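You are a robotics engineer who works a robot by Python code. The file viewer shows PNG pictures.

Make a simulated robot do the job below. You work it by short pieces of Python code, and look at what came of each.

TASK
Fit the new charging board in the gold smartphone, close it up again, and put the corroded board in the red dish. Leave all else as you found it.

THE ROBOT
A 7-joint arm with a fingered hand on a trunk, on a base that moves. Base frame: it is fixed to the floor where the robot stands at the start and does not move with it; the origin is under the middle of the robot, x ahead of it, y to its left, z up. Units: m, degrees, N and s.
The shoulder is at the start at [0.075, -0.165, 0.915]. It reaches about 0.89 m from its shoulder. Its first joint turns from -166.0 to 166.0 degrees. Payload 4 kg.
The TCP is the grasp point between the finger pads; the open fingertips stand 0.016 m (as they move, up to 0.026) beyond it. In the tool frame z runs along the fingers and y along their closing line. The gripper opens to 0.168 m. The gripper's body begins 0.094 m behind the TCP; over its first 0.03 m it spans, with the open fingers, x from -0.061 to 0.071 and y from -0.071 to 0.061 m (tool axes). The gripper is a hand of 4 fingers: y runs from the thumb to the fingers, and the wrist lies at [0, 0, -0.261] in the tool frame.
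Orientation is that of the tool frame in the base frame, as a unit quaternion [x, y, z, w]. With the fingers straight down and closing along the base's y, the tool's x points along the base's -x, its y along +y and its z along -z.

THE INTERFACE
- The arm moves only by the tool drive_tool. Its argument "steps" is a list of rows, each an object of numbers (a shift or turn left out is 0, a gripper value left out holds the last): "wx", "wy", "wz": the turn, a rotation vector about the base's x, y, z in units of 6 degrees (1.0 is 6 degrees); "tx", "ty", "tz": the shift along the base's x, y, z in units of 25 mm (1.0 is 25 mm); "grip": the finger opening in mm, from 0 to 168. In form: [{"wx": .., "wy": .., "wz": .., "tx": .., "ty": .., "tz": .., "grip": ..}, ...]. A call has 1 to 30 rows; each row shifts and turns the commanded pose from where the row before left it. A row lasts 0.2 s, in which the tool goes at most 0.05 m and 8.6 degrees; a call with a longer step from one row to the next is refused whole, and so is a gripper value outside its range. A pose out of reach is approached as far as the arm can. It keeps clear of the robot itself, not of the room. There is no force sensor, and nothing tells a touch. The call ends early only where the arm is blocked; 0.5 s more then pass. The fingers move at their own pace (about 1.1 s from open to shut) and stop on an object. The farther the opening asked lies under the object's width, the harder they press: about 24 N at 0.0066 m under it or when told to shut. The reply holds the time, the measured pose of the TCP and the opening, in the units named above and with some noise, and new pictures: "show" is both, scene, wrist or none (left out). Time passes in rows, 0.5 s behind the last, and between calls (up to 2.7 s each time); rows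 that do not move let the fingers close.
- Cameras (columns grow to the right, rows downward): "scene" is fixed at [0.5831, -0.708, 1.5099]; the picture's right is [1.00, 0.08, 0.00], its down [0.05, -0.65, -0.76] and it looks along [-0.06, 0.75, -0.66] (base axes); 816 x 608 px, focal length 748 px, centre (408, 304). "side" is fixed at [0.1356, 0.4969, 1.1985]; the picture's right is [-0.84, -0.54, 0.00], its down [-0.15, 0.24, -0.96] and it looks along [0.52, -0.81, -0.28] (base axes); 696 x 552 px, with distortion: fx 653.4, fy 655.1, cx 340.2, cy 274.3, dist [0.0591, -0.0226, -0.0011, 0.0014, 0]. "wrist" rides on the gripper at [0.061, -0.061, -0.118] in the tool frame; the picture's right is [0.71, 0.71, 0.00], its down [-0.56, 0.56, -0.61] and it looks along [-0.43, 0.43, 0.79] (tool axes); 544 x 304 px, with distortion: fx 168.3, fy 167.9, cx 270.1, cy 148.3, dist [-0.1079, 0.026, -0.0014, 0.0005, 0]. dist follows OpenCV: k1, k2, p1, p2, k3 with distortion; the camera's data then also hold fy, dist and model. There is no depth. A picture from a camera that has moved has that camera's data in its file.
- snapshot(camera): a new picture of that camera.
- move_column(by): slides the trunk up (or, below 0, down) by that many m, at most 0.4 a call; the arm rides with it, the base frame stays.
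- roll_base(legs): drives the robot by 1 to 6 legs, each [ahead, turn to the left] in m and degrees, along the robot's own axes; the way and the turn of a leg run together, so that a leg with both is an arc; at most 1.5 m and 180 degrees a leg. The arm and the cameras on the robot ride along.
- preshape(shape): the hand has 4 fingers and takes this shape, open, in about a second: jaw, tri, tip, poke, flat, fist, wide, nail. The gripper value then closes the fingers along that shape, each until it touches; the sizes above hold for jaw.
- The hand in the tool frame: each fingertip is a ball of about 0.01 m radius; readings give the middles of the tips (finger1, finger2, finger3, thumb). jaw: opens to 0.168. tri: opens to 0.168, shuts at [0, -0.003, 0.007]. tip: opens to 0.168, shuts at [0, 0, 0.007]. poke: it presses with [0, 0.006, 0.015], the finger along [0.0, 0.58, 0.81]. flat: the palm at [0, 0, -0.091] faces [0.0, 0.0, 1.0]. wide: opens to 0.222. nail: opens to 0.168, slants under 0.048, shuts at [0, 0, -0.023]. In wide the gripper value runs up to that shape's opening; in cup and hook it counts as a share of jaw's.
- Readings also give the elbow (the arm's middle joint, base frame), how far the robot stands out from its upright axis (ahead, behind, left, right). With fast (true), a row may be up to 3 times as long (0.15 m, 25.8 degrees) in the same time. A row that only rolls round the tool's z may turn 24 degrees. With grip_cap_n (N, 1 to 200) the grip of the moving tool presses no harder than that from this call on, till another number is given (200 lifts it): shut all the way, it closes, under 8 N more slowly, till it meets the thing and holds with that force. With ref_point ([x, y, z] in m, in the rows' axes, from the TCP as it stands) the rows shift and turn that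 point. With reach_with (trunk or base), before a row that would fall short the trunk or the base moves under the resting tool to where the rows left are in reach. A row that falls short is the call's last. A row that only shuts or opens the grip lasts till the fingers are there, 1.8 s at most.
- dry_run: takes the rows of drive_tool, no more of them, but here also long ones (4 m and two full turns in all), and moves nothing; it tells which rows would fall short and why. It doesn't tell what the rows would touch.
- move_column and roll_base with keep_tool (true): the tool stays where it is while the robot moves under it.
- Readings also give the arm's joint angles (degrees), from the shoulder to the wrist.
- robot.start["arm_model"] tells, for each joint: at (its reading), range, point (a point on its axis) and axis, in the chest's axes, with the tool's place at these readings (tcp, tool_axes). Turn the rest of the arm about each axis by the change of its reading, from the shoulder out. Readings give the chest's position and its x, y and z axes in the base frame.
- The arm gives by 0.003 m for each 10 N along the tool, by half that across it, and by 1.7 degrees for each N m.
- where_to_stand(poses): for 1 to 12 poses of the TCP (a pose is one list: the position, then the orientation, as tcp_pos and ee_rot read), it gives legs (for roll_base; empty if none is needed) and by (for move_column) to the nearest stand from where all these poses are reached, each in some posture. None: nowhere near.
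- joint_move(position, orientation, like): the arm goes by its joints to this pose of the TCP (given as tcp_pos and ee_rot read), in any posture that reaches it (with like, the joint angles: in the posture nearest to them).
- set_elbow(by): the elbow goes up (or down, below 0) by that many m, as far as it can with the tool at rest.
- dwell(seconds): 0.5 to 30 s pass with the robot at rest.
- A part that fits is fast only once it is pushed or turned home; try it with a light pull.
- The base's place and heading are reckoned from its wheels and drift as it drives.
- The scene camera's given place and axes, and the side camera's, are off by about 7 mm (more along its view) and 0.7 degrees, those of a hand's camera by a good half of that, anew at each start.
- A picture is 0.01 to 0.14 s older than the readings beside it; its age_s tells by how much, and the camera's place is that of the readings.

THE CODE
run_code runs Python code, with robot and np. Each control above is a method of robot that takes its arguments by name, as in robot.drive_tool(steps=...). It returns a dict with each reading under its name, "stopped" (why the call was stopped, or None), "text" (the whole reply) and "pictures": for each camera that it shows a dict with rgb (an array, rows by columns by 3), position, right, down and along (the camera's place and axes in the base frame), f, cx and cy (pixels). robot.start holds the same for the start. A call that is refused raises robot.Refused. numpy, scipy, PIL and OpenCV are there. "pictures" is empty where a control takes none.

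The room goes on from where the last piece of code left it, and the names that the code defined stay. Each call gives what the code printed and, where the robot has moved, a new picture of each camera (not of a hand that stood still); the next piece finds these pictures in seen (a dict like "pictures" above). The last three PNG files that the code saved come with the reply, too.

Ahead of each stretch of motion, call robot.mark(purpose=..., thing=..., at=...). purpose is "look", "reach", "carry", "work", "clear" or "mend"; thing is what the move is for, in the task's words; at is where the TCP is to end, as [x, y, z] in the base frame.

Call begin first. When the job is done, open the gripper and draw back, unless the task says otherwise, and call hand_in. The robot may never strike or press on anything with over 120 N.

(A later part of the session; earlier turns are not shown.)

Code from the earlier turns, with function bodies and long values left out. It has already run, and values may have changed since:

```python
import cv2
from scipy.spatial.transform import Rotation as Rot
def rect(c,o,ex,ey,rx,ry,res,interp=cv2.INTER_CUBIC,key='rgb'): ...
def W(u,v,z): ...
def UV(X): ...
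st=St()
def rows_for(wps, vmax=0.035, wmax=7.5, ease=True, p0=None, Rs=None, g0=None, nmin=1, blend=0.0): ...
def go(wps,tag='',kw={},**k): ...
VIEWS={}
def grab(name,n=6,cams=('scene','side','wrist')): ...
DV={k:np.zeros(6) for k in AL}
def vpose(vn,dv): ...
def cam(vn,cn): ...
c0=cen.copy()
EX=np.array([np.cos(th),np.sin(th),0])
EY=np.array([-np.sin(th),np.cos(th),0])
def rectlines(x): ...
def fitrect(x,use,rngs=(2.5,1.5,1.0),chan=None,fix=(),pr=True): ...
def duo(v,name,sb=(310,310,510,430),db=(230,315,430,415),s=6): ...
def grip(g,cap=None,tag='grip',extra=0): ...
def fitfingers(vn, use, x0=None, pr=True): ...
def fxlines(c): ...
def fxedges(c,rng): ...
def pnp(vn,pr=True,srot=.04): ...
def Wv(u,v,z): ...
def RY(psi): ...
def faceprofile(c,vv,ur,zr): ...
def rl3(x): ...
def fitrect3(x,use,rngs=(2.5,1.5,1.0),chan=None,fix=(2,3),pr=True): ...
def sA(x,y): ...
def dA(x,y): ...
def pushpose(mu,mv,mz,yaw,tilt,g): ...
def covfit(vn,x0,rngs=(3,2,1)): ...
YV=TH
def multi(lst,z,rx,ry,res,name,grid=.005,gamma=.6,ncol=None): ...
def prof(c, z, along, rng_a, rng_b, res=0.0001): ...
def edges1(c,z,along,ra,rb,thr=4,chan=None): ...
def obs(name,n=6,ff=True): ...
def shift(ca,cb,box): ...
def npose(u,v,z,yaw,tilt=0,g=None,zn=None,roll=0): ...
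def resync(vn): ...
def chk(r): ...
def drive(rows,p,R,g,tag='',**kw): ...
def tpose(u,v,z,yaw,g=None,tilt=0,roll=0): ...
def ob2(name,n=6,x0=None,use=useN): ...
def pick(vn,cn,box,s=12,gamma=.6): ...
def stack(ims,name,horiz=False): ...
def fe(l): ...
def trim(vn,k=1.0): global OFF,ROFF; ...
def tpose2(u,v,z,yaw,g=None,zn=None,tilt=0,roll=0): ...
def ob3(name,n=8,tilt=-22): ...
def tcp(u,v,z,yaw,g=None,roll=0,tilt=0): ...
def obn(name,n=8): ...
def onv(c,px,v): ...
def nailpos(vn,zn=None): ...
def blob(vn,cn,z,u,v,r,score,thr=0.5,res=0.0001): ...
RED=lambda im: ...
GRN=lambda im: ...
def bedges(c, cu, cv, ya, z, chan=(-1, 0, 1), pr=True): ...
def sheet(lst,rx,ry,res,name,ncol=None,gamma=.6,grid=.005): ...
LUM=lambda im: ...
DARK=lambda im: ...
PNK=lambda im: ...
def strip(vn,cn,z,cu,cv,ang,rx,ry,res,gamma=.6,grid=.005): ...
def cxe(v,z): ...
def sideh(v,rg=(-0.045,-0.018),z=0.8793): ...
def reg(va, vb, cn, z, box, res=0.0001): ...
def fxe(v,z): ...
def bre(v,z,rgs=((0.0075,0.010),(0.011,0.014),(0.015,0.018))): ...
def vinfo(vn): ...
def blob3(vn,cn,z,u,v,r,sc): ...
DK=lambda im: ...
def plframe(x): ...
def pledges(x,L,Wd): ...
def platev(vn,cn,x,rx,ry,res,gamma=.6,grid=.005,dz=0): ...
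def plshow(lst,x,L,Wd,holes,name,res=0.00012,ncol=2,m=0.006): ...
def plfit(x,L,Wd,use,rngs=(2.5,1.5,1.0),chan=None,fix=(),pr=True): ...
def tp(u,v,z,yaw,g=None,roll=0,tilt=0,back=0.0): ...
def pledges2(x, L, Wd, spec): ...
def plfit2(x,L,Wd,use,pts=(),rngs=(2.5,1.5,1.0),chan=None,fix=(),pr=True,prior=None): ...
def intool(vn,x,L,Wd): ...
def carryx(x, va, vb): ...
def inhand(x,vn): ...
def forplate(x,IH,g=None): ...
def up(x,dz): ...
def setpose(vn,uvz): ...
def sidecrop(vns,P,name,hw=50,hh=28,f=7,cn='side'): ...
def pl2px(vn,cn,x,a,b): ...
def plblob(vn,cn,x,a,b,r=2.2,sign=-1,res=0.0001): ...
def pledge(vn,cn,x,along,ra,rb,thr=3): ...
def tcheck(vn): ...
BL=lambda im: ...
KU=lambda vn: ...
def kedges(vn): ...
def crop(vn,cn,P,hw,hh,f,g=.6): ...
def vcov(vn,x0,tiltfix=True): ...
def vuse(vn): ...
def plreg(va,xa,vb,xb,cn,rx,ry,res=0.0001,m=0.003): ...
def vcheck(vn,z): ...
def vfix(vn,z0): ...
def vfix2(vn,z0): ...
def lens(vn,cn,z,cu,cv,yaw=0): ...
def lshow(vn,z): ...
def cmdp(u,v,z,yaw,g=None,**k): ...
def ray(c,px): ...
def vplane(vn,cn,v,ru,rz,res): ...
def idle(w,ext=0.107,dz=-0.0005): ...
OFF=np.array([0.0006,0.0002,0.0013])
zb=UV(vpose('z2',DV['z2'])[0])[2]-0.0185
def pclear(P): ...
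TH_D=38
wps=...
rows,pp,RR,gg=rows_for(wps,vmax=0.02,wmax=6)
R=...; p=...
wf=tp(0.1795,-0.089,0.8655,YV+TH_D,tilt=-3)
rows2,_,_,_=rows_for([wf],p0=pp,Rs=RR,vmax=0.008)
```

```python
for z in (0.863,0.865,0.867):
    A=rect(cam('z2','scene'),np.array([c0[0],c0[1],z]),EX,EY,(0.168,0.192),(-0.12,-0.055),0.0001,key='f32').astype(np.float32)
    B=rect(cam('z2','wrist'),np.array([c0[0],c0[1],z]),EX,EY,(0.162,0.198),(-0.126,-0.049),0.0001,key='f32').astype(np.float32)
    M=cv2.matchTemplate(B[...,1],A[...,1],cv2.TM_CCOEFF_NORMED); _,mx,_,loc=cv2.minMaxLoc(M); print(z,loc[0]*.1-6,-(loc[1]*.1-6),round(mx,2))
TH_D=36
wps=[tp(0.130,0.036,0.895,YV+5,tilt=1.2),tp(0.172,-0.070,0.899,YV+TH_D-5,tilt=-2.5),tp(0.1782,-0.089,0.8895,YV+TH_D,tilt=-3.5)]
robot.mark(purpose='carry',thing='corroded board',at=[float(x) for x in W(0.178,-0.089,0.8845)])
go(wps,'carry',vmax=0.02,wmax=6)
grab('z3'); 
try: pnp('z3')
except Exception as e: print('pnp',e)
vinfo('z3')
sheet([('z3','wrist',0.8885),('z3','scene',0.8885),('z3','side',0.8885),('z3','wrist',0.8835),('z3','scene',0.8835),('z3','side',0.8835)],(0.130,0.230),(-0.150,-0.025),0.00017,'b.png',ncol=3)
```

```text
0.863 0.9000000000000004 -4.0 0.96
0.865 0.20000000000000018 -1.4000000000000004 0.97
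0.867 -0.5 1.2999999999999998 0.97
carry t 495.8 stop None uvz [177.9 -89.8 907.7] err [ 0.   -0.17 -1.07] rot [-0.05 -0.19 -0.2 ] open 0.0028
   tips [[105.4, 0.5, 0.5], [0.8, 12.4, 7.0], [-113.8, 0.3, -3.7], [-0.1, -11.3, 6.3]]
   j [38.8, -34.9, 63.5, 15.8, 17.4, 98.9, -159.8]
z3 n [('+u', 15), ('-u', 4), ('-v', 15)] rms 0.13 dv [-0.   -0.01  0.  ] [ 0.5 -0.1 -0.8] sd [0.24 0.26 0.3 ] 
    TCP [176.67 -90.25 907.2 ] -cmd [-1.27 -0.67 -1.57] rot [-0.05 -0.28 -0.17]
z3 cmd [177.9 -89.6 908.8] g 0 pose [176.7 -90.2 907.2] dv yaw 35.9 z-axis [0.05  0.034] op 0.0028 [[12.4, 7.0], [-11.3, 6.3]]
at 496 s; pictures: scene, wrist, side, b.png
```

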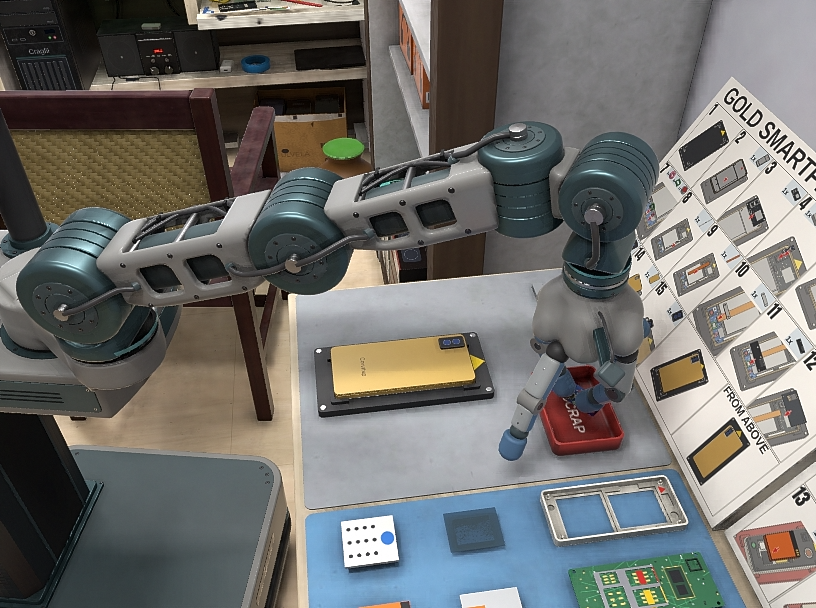

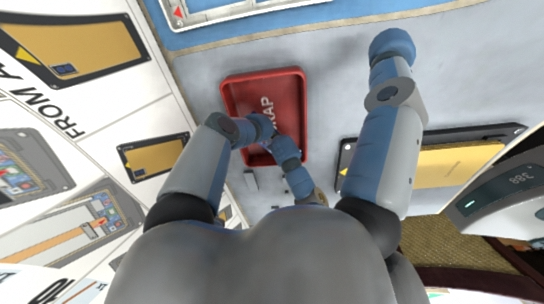

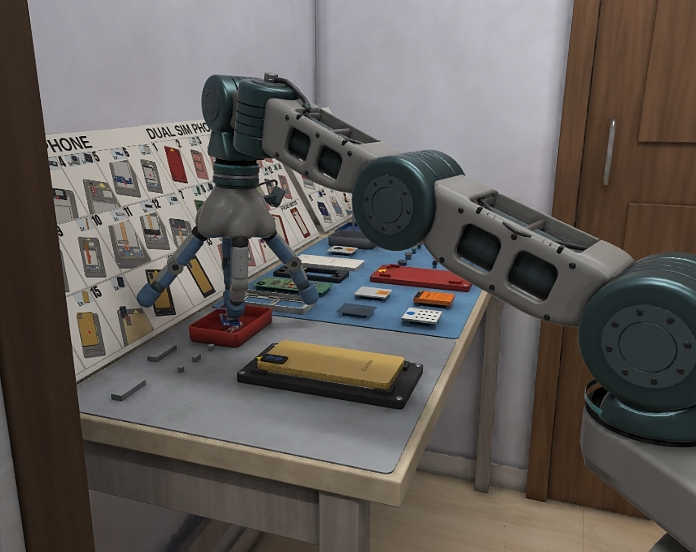

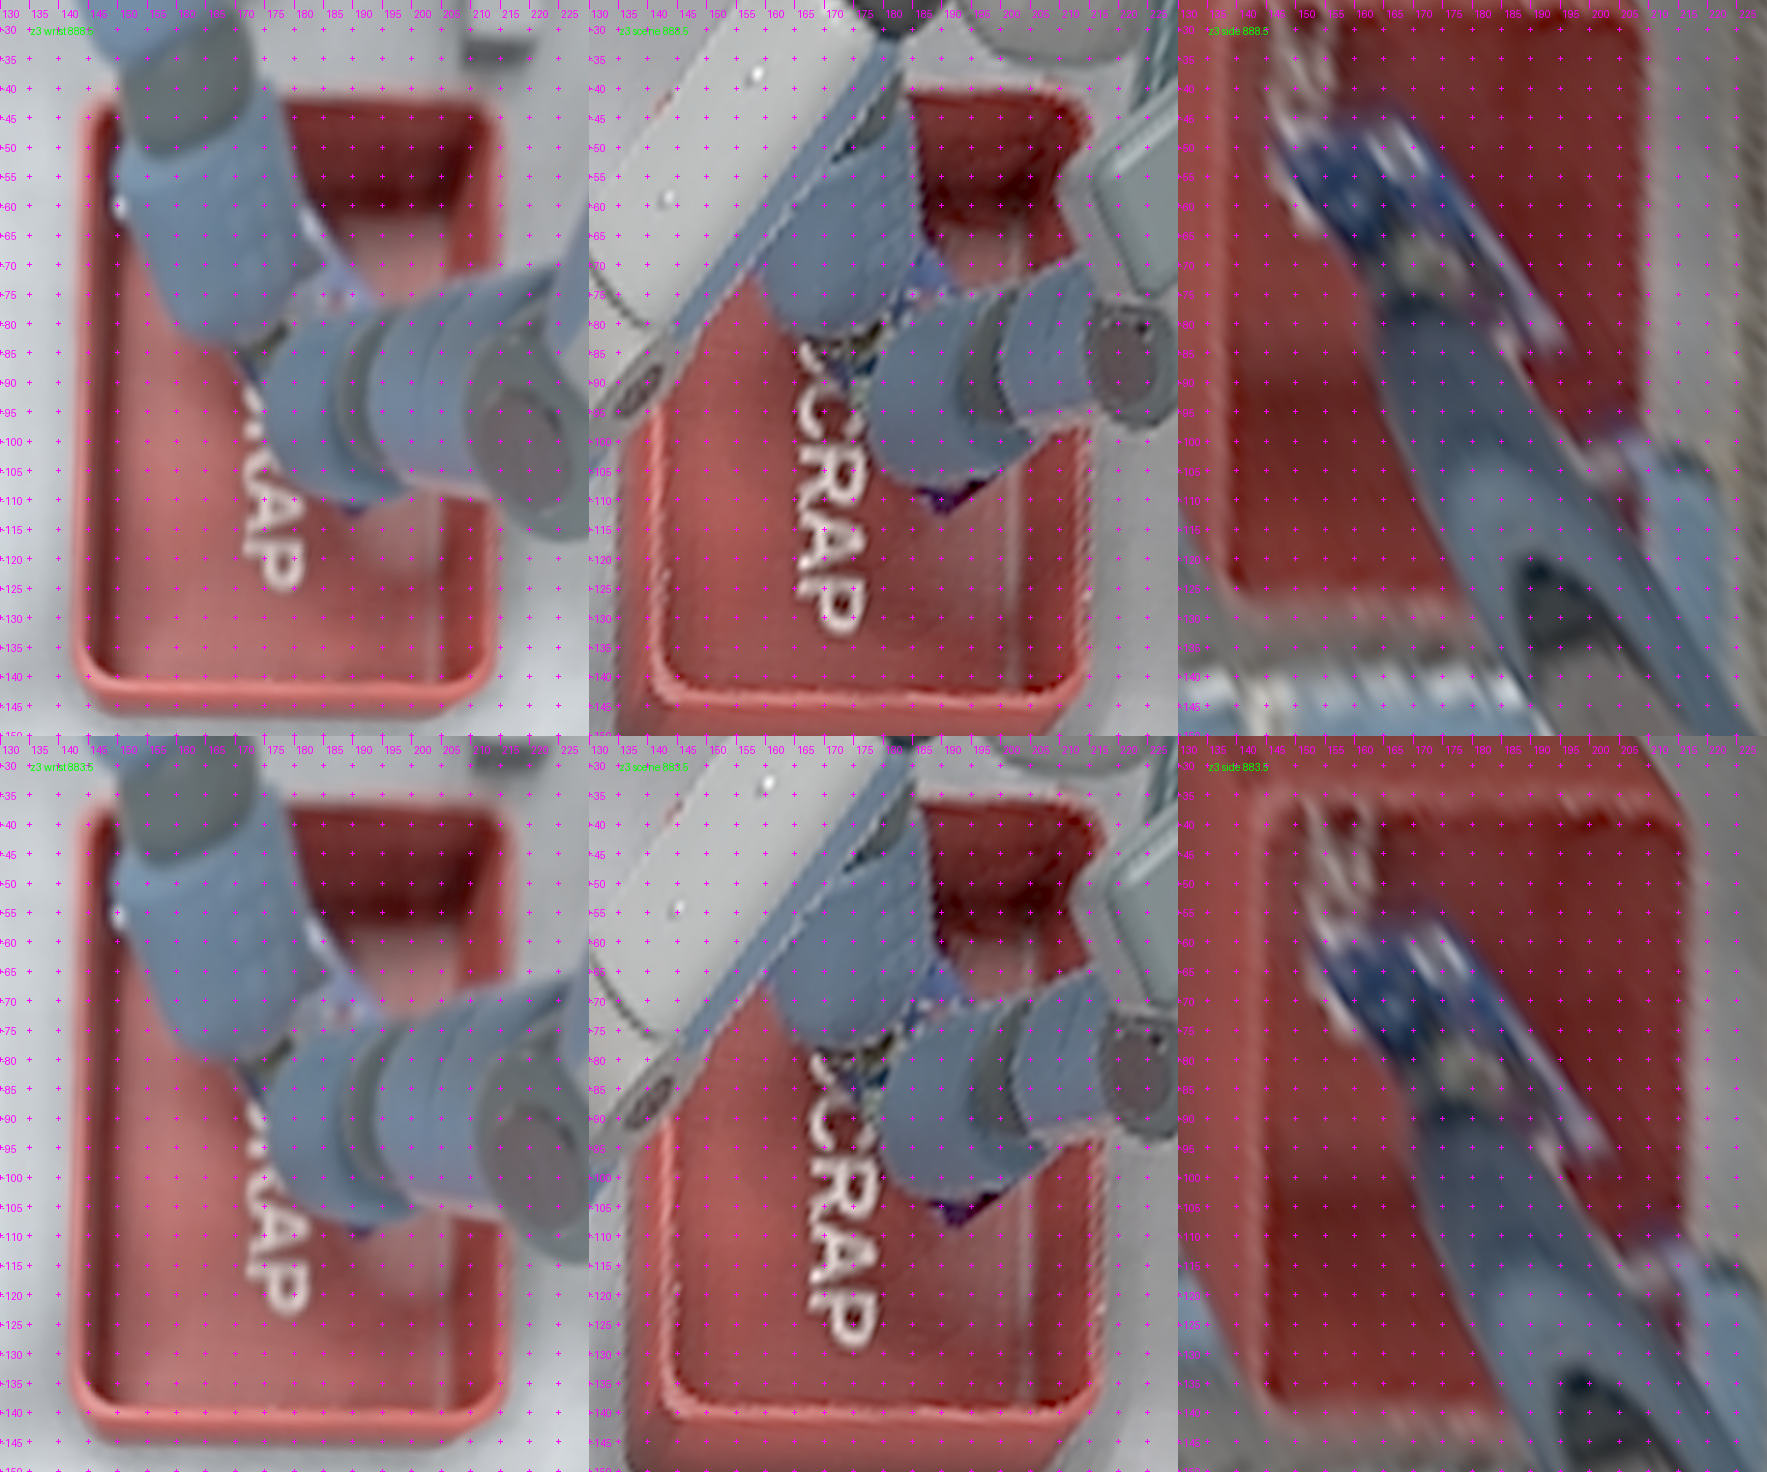

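```python
robot.mark(purpose='carry',thing='corroded board',at=[float(x) for x in W(0.178,-0.090,0.8853)])
p=st.p+EX*0.0008; p[2]=0.8866
go([(p,None,None)],'lower',vmax=0.008)
grab('z4'); 
try: pnp('z4')
except Exception as e: print('pnp',e)
vinfo('z4')
sheet([('z4','wrist',0.867),('z4','scene',0.867),('z4','side',0.867),('z4','wrist',0.8835),('z4','scene',0.8835),('z4','side',0.8835)],(0.130,0.230),(-0.150,-0.025),0.00017,'b.png',ncol=3)
```

```text
lower t 497.0 stop None uvz [178.5 -90.7 886.3] err [-0.2  -1.13 -0.3 ] rot [-0.  -0.3 -0.2] open 0.0023
   tips [[105.4, 0.5, 0.5], [0.0, 11.9, 7.2], [-113.8, 0.3, -3.7], [-0.1, -11.3, 6.3]]
   j [41.8, -39.0, 66.9, 13.6, 20.1, 97.6, -161.3]
z4 n [('+u', 14), ('-v', 14)] rms 0.17 dv [ 0.   -0.    0.02] [-1.5 -1.5 -0.3] sd [0.37 0.49 0.58] 
    TCP [177.35 -91.26 887.52] -cmd [-1.39 -1.68  0.92] rot [-0.05 -0.37 -0.23]
z4 cmd [178.7 -89.6 886.6] g 0 pose [177.4 -91.3 887.5] dv yaw 35.9 z-axis [0.051 0.034] op 0.0023 [[11.9, 7.2], [-11.3, 6.3]]
at 497 s; pictures: scene, wrist, side, b.png
```

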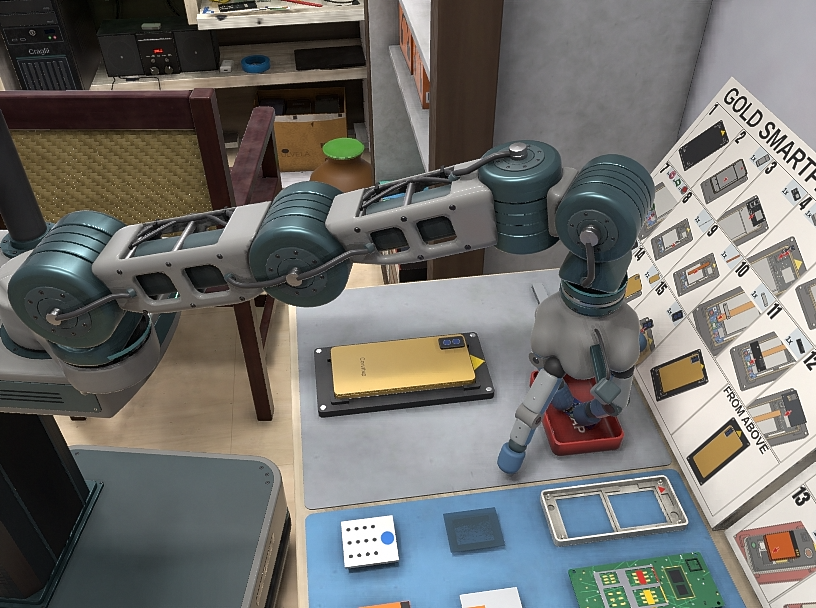

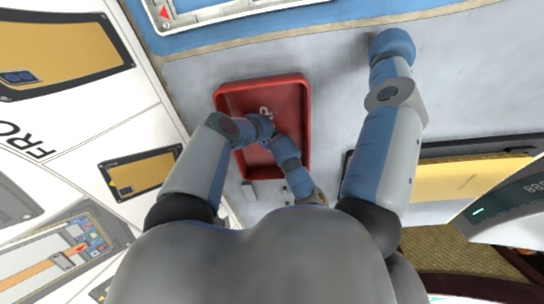

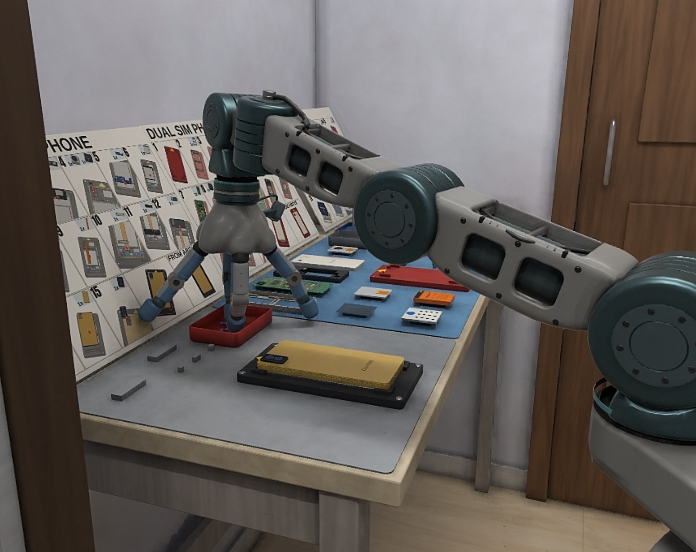

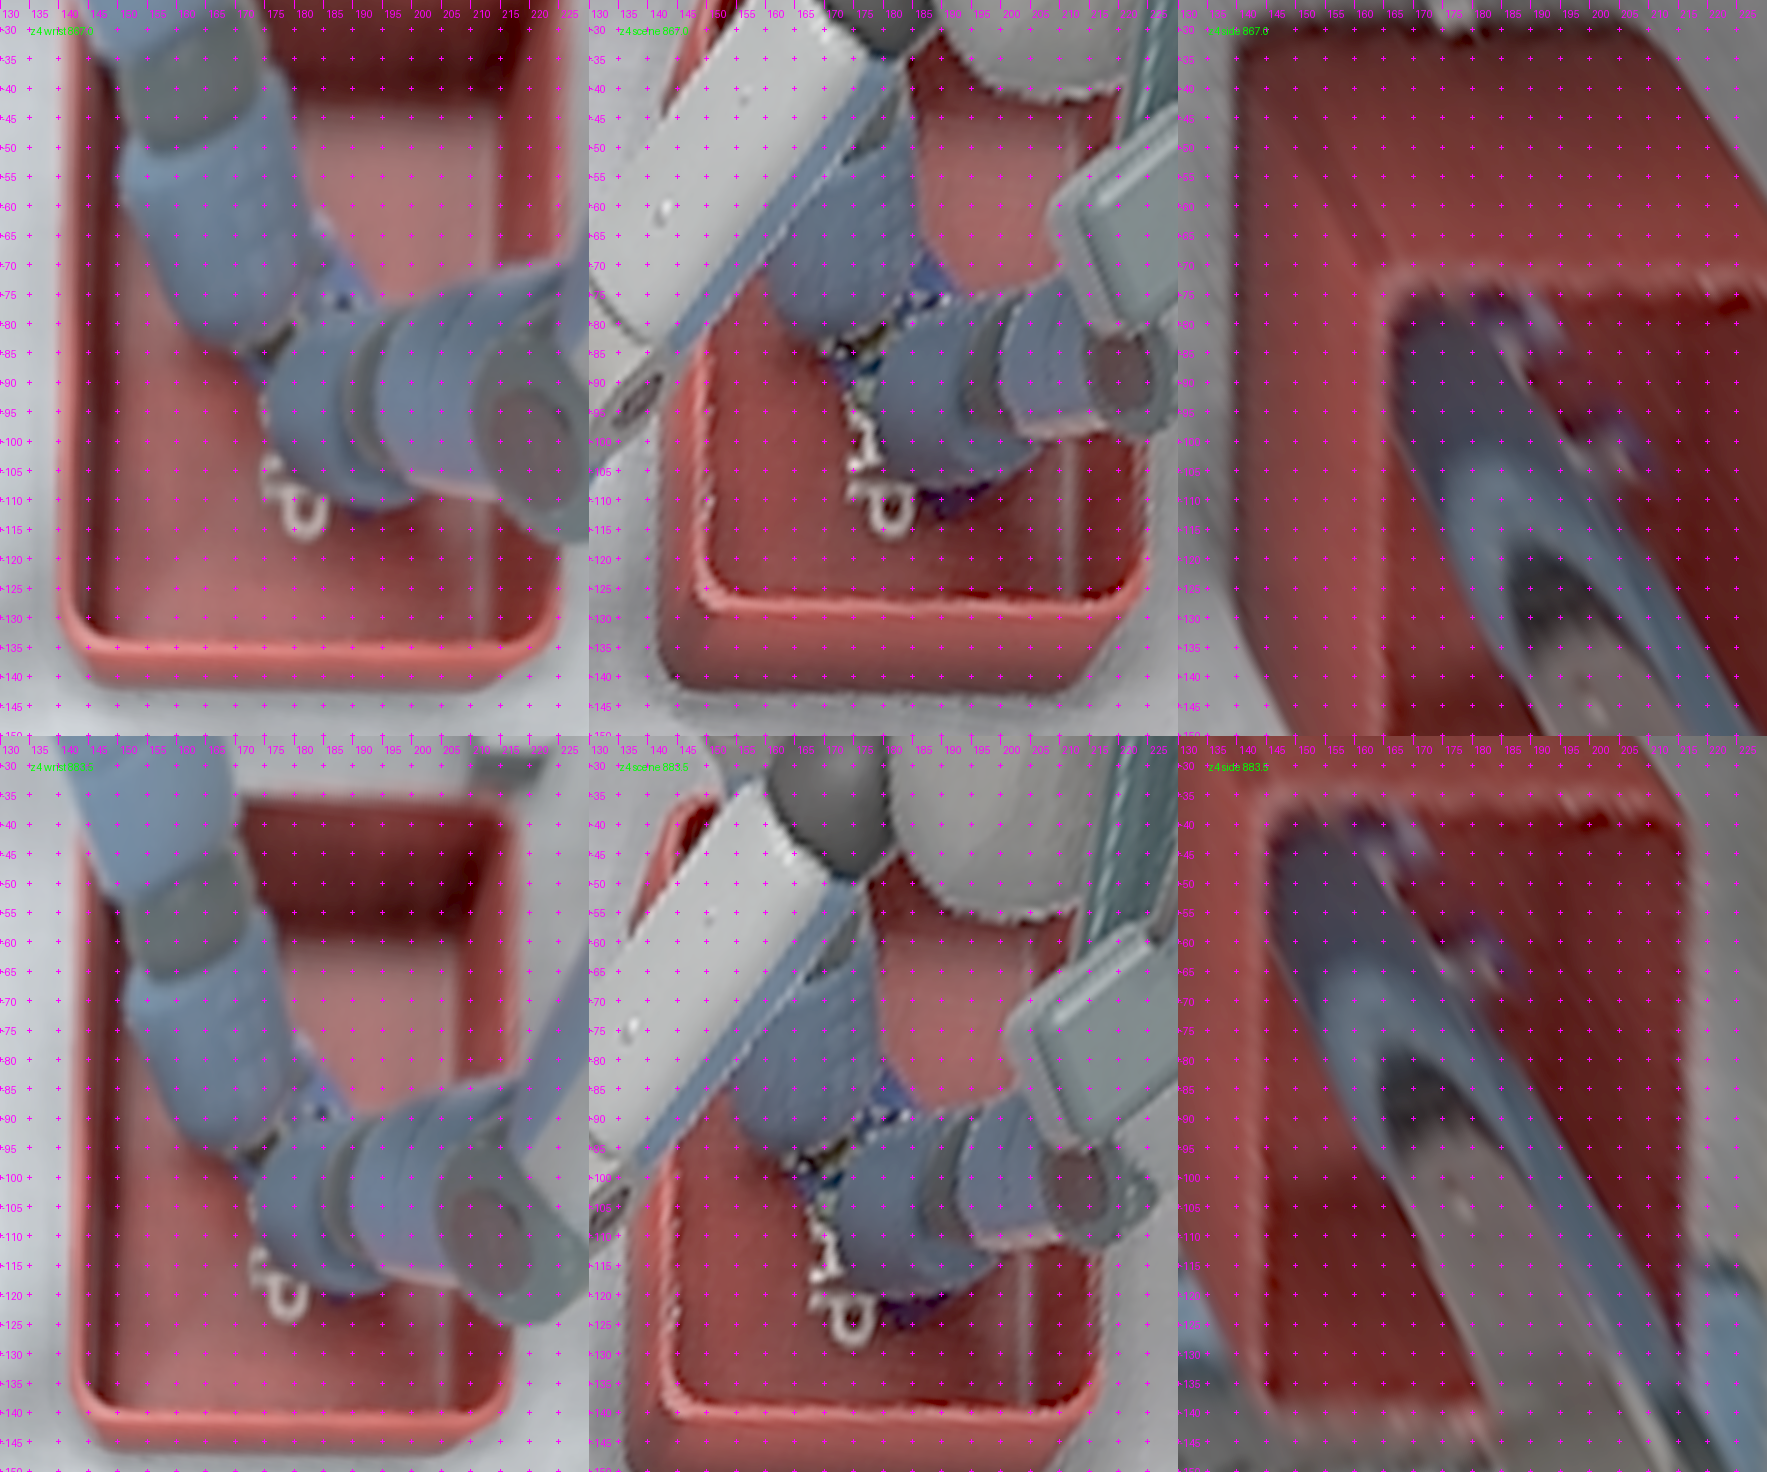

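```python
p=st.p.copy()-EX*0.003; p[2]=0.922
robot.mark(purpose='clear',thing='corroded board',at=[float(x) for x in p])
grip(11,4,'release',extra=1)
p1=st.p.copy(); p1[2]=0.900
go([(p1,None,None),(p,None,None)],'rise',vmax=0.012)
grab('z5'); 
try: pnp('z5')
except Exception as e: print('pnp',e)
vinfo('z5')
sheet([('z5','wrist',0.867),('z5','scene',0.867),('z5','side',0.8835)],(0.130,0.230),(-0.150,-0.025),0.00017,'b.png',ncol=3)
print({k:v for k,v in robot.start.items() if k in ('tcp_pos','ee_rot','opening','shape','joint angles','chest position')})
```

```text
release t 498.0 stop None uvz [177.4 -89.2 886.5] err [-1.3   0.35 -0.1 ] rot [-0.16 -0.24 -0.2 ] open 0.01
   tips [[124.4, 0.2, -11.9], [-0.3, 14.8, 7.2], [-123.4, 0.0, -11.8], [-0.4, -15.1, 7.2]]
   j [41.9, -39.1, 66.9, 13.7, 20.1, 97.6, -161.3]
rise t 499.3 stop None uvz [176.  -89.8 920.8] err [ 0.24 -0.24 -1.2 ] rot [-0.06 -0.45 -0.31] open 0.01
   tips [[124.4, 0.2, -11.9], [-0.3, 14.8, 7.2], [-124.0, 0.0, -12.2], [-0.4, -15.1, 7.2]]
   j [37.5, -33.0, 61.6, 16.6, 15.6, 99.9, -158.6]
z5 n [('+u', 17), ('-u', 5), ('+v', 1), ('-v', 13)] rms 0.12 dv [ 0.   -0.01 -0.02] [-0.1  1.3 -0.7] sd [0.23 0.26 0.31] 
    TCP [174.29 -90.34 921.21] -cmd [-1.45 -0.76 -0.79] rot [-0.1  -0.38 -0.15]
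z5 cmd [175.7 -89.6 922. ] g 11 pose [174.3 -90.3 921.2] dv yaw 35.9 z-axis [0.051 0.033] op 0.01 [[14.8, 7.2], [-15.1, 7.2]]
{'tcp_pos': [0.263, -0.2824, 1.0283], 'ee_rot': [0.0, 1.0, 0.0, 0.0], 'opening': 0.1677, 'shape': 'jaw', 'joint angles': [84.7, -44.3, -20.9, 110.8, -25.2, 90.0, -105.2], 'chest position': [0.0016, -0.0005, 0.9949]}
at 499 s; pictures: scene, wrist, side, b.png
```

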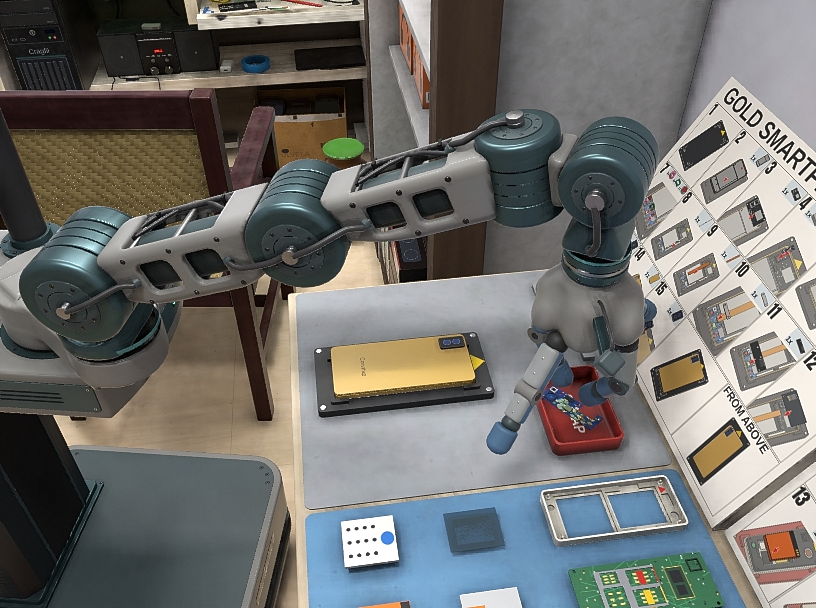

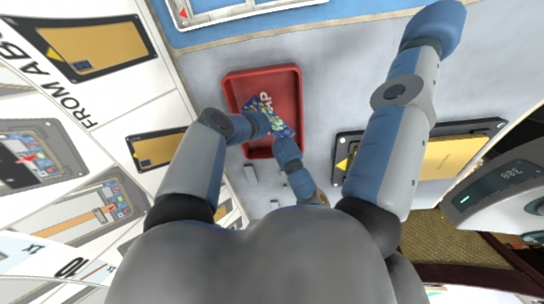

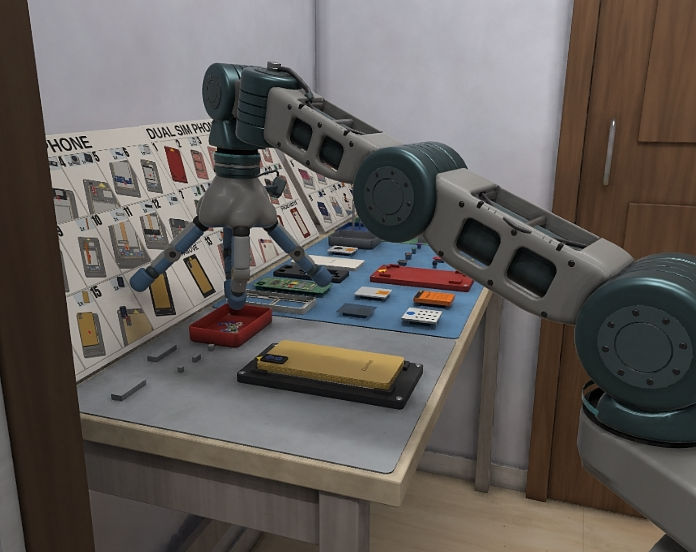

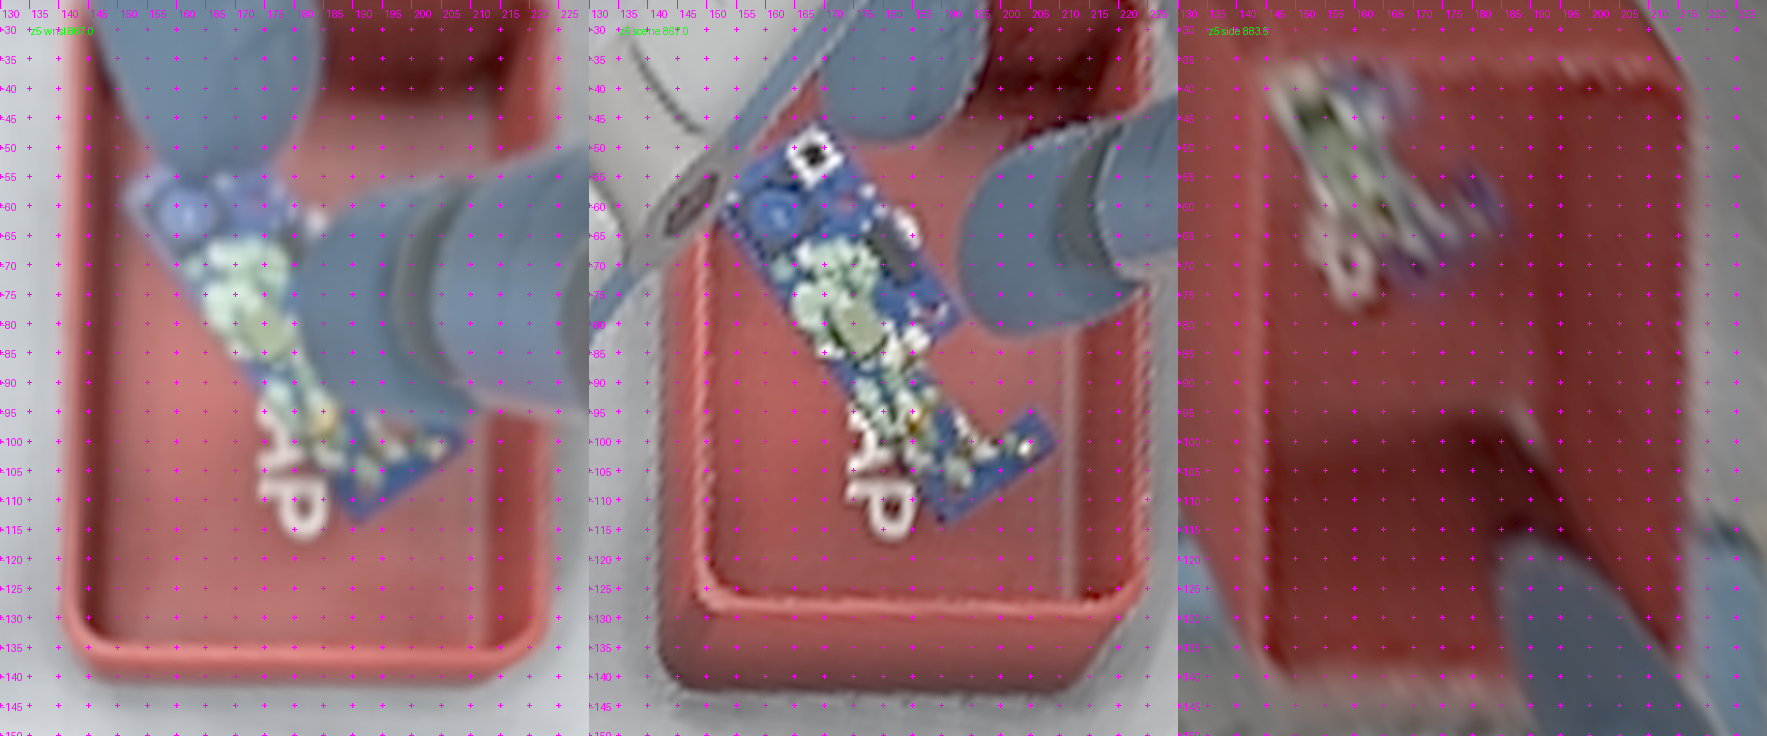

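```python
Rf=tcp(0,0,0.9,YV)[1]
pm=st.p+np.array([-0.035,0.004,0.045]); pf=np.array([0.47,-0.075,1.05])
rows,pp,RR,gg=rows_for([(pm,None,30),(pf,Rf,150)],vmax=0.032,wmax=6); print(len(rows))
d=robot.dry_run(steps=rows); print(d['text'][:600])
if d['text'].startswith('every row is in reach'):
    robot.mark(purpose='clear',thing='corroded board',at=[float(x) for x in pf])
    drive(rows,pp,RR,gg,'retreat',grip_cap_n=200)
    grab('end',8)
    print(st.last['elbow'])
```

```text
12
every row is in reach
fingertips at the last pose, as now bent (base frame): [[0.349, -0.104, 1.061], [0.467, -0.062, 1.042], [0.591, -0.049, 1.061], [0.473, -0.091, 1.042]]
retreat t 502.1 stop None uvz [ -49.8   36.9 1049.5] err [-0.41 -1.34 -0.5 ] rot [-0.05 -0.38 -0.01] open 0.1502
   tips [[124.4, 0.2, -11.9], [0.3, 83.5, 7.8], [-124.0, 0.0, -12.2], [-0.3, -83.7, 7.2]]
   j [85.8, -98.4, 21.8, 58.5, -0.9, 99.6, -89.1]
[0.2, -0.1349, 1.2265]
at 502 s; pictures: scene, wrist, side
```

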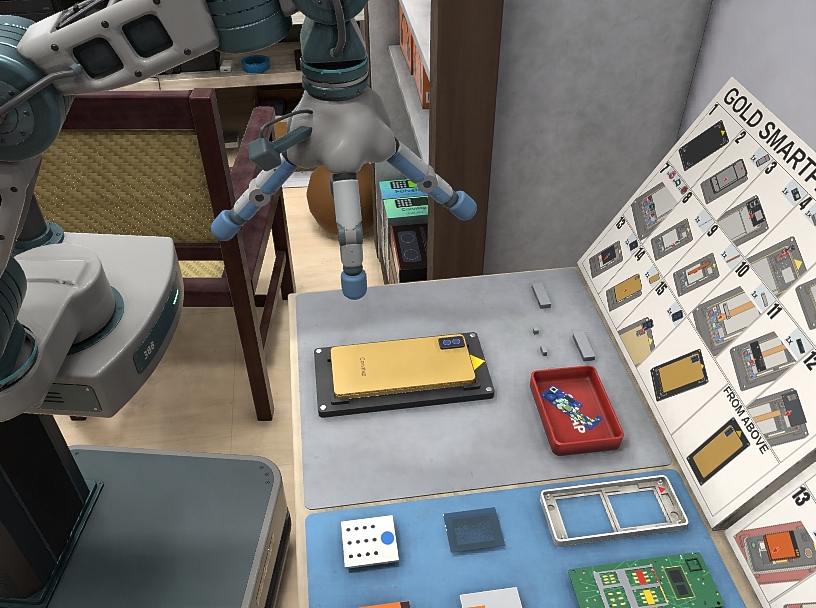

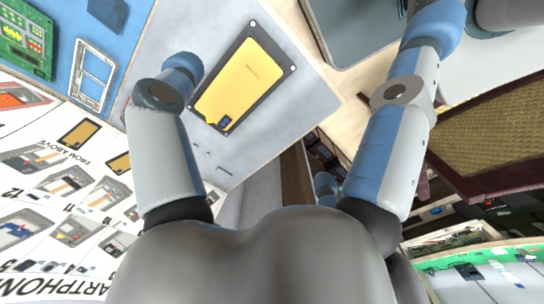

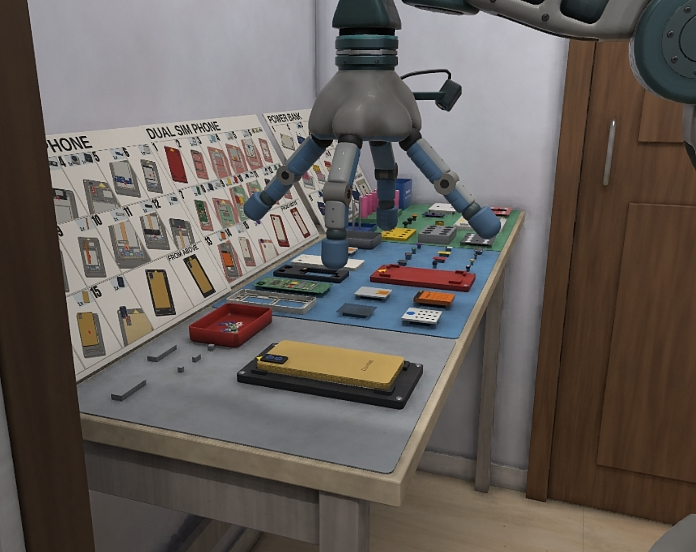

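```python
def pair(cn,box,f):
    out=[]
    A=VIEWS['start'][cn]['f32']; B=VIEWS['end'][cn]['f32']
    y0,y1,x0,x1=box
    a,b=A[y0:y1,x0:x1],B[y0:y1,x0:x1]
    g=np.median(a.reshape(-1,3),0)/np.median(b.reshape(-1,3),0)
    D=np.clip(np.abs(a-b*g)*4,0,255)
    return [cv2.resize(np.clip(i,0,255).astype(np.uint8),None,fx=f,fy=f,interpolation=cv2.INTER_CUBIC) for i in (a,b,D)]
stack(pair('scene',(260,608,280,760),1.3),'a.png',horiz=True)
stack(pair('side',(180,480,70,530),1.35),'b.png',horiz=True)
stack([np.hstack(pair('scene',(322,422,305,505),3)[:2]),np.hstack(pair('side',(325,415,230,430),3)[:2])],'c.png')
for cn in ('scene','side'):
    print(cn,'lens',reg('start','end',cn,0.886,(0.046,0.079,0.012,0.034)),'logo',reg('start','end',cn,0.8832,(-0.06,-0.03,-0.015,0.015)),'dish',reg('start','end',cn,0.8835,(0.19,0.222,-0.146,-0.130)))
```

```text
scene lens (0.0, -0.0, 1.0) logo (0.0, -0.0, 0.99) dish (0.0, -0.1, 1.0)
side lens (0.0, -0.0, 1.0) logo (0.0, -0.0, 0.99) dish (0.0, -0.0, 1.0)
at 502 s; pictures: a.png, b.png, c.png
```

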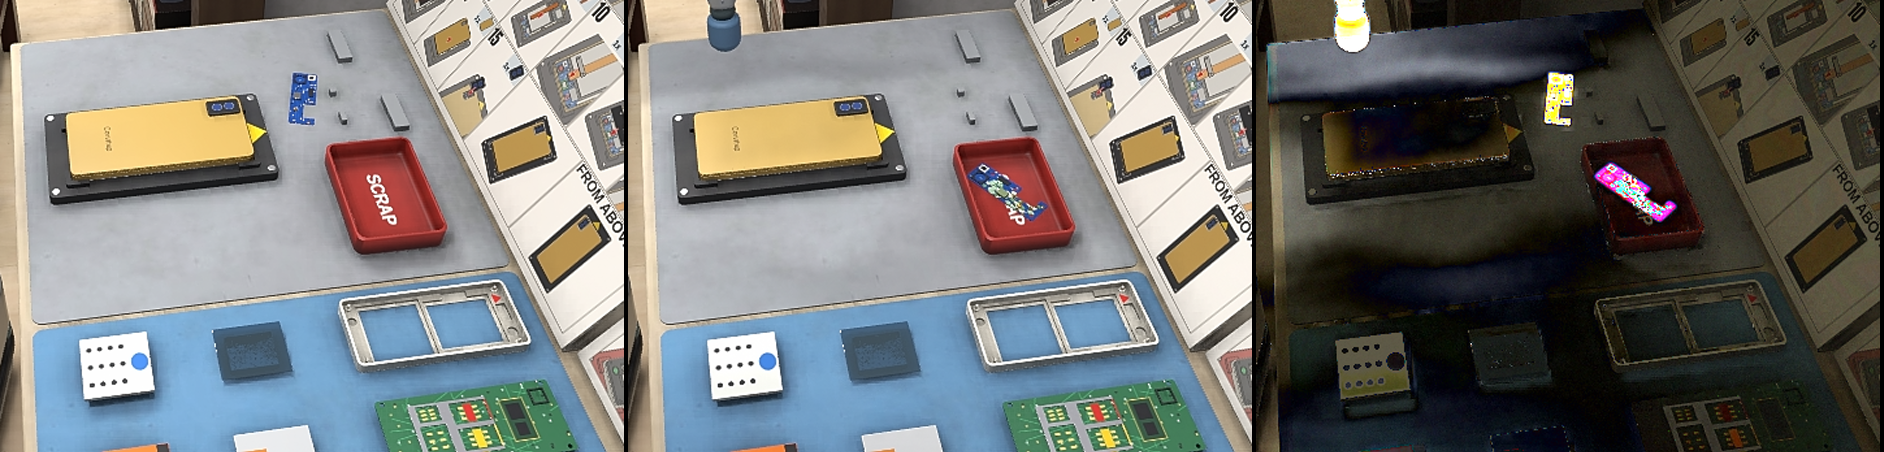

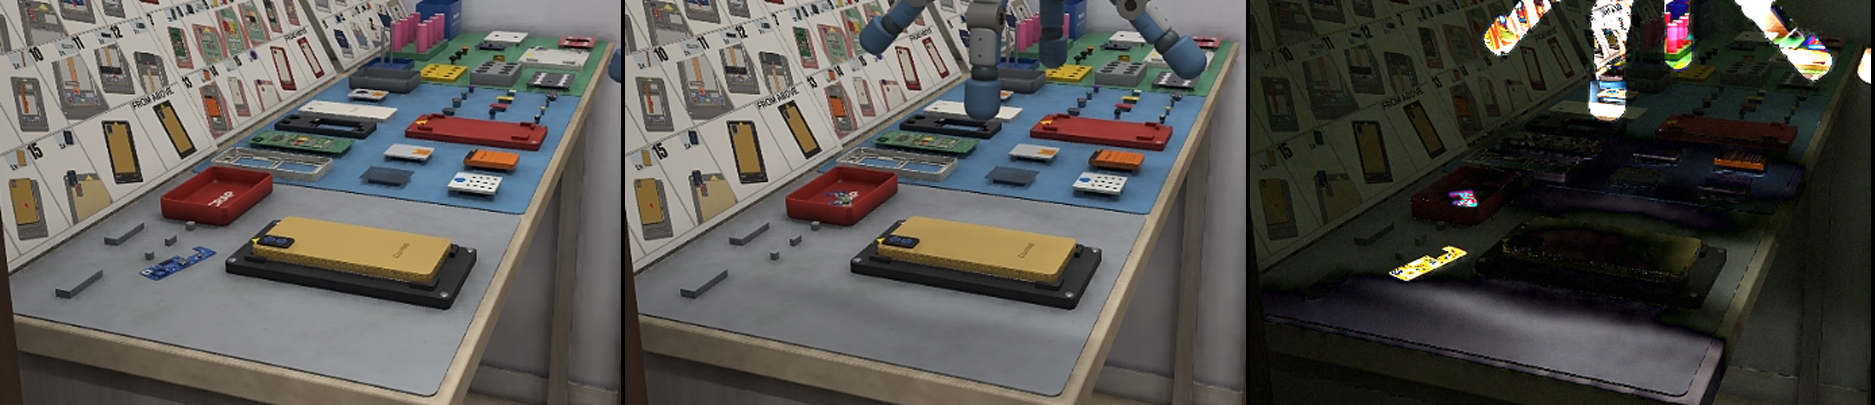

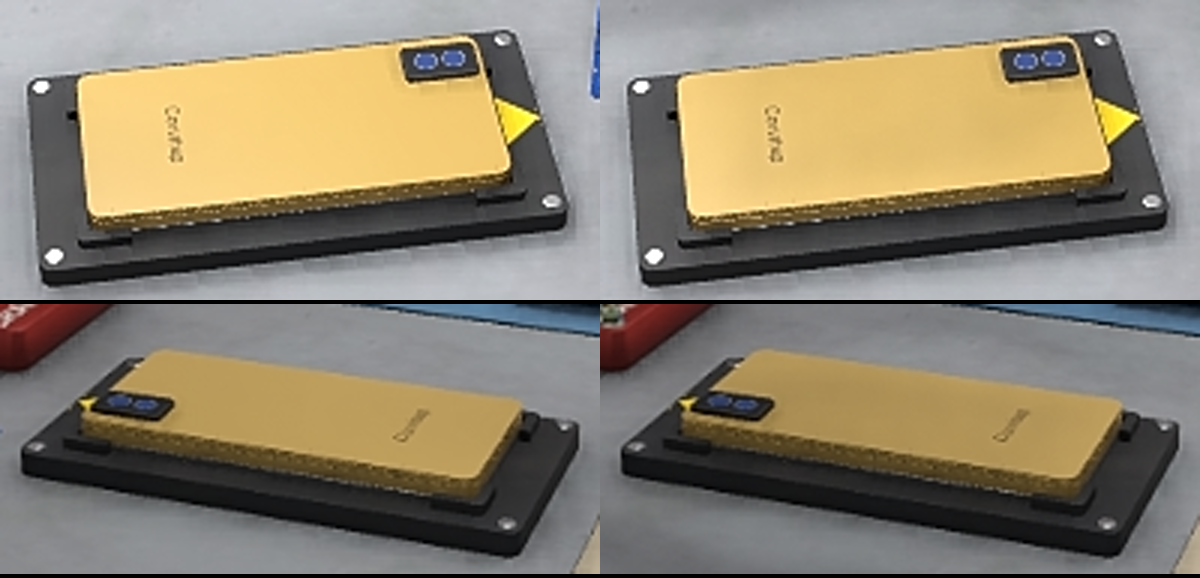

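Request:
hand_in()

```text
Handed in.
```

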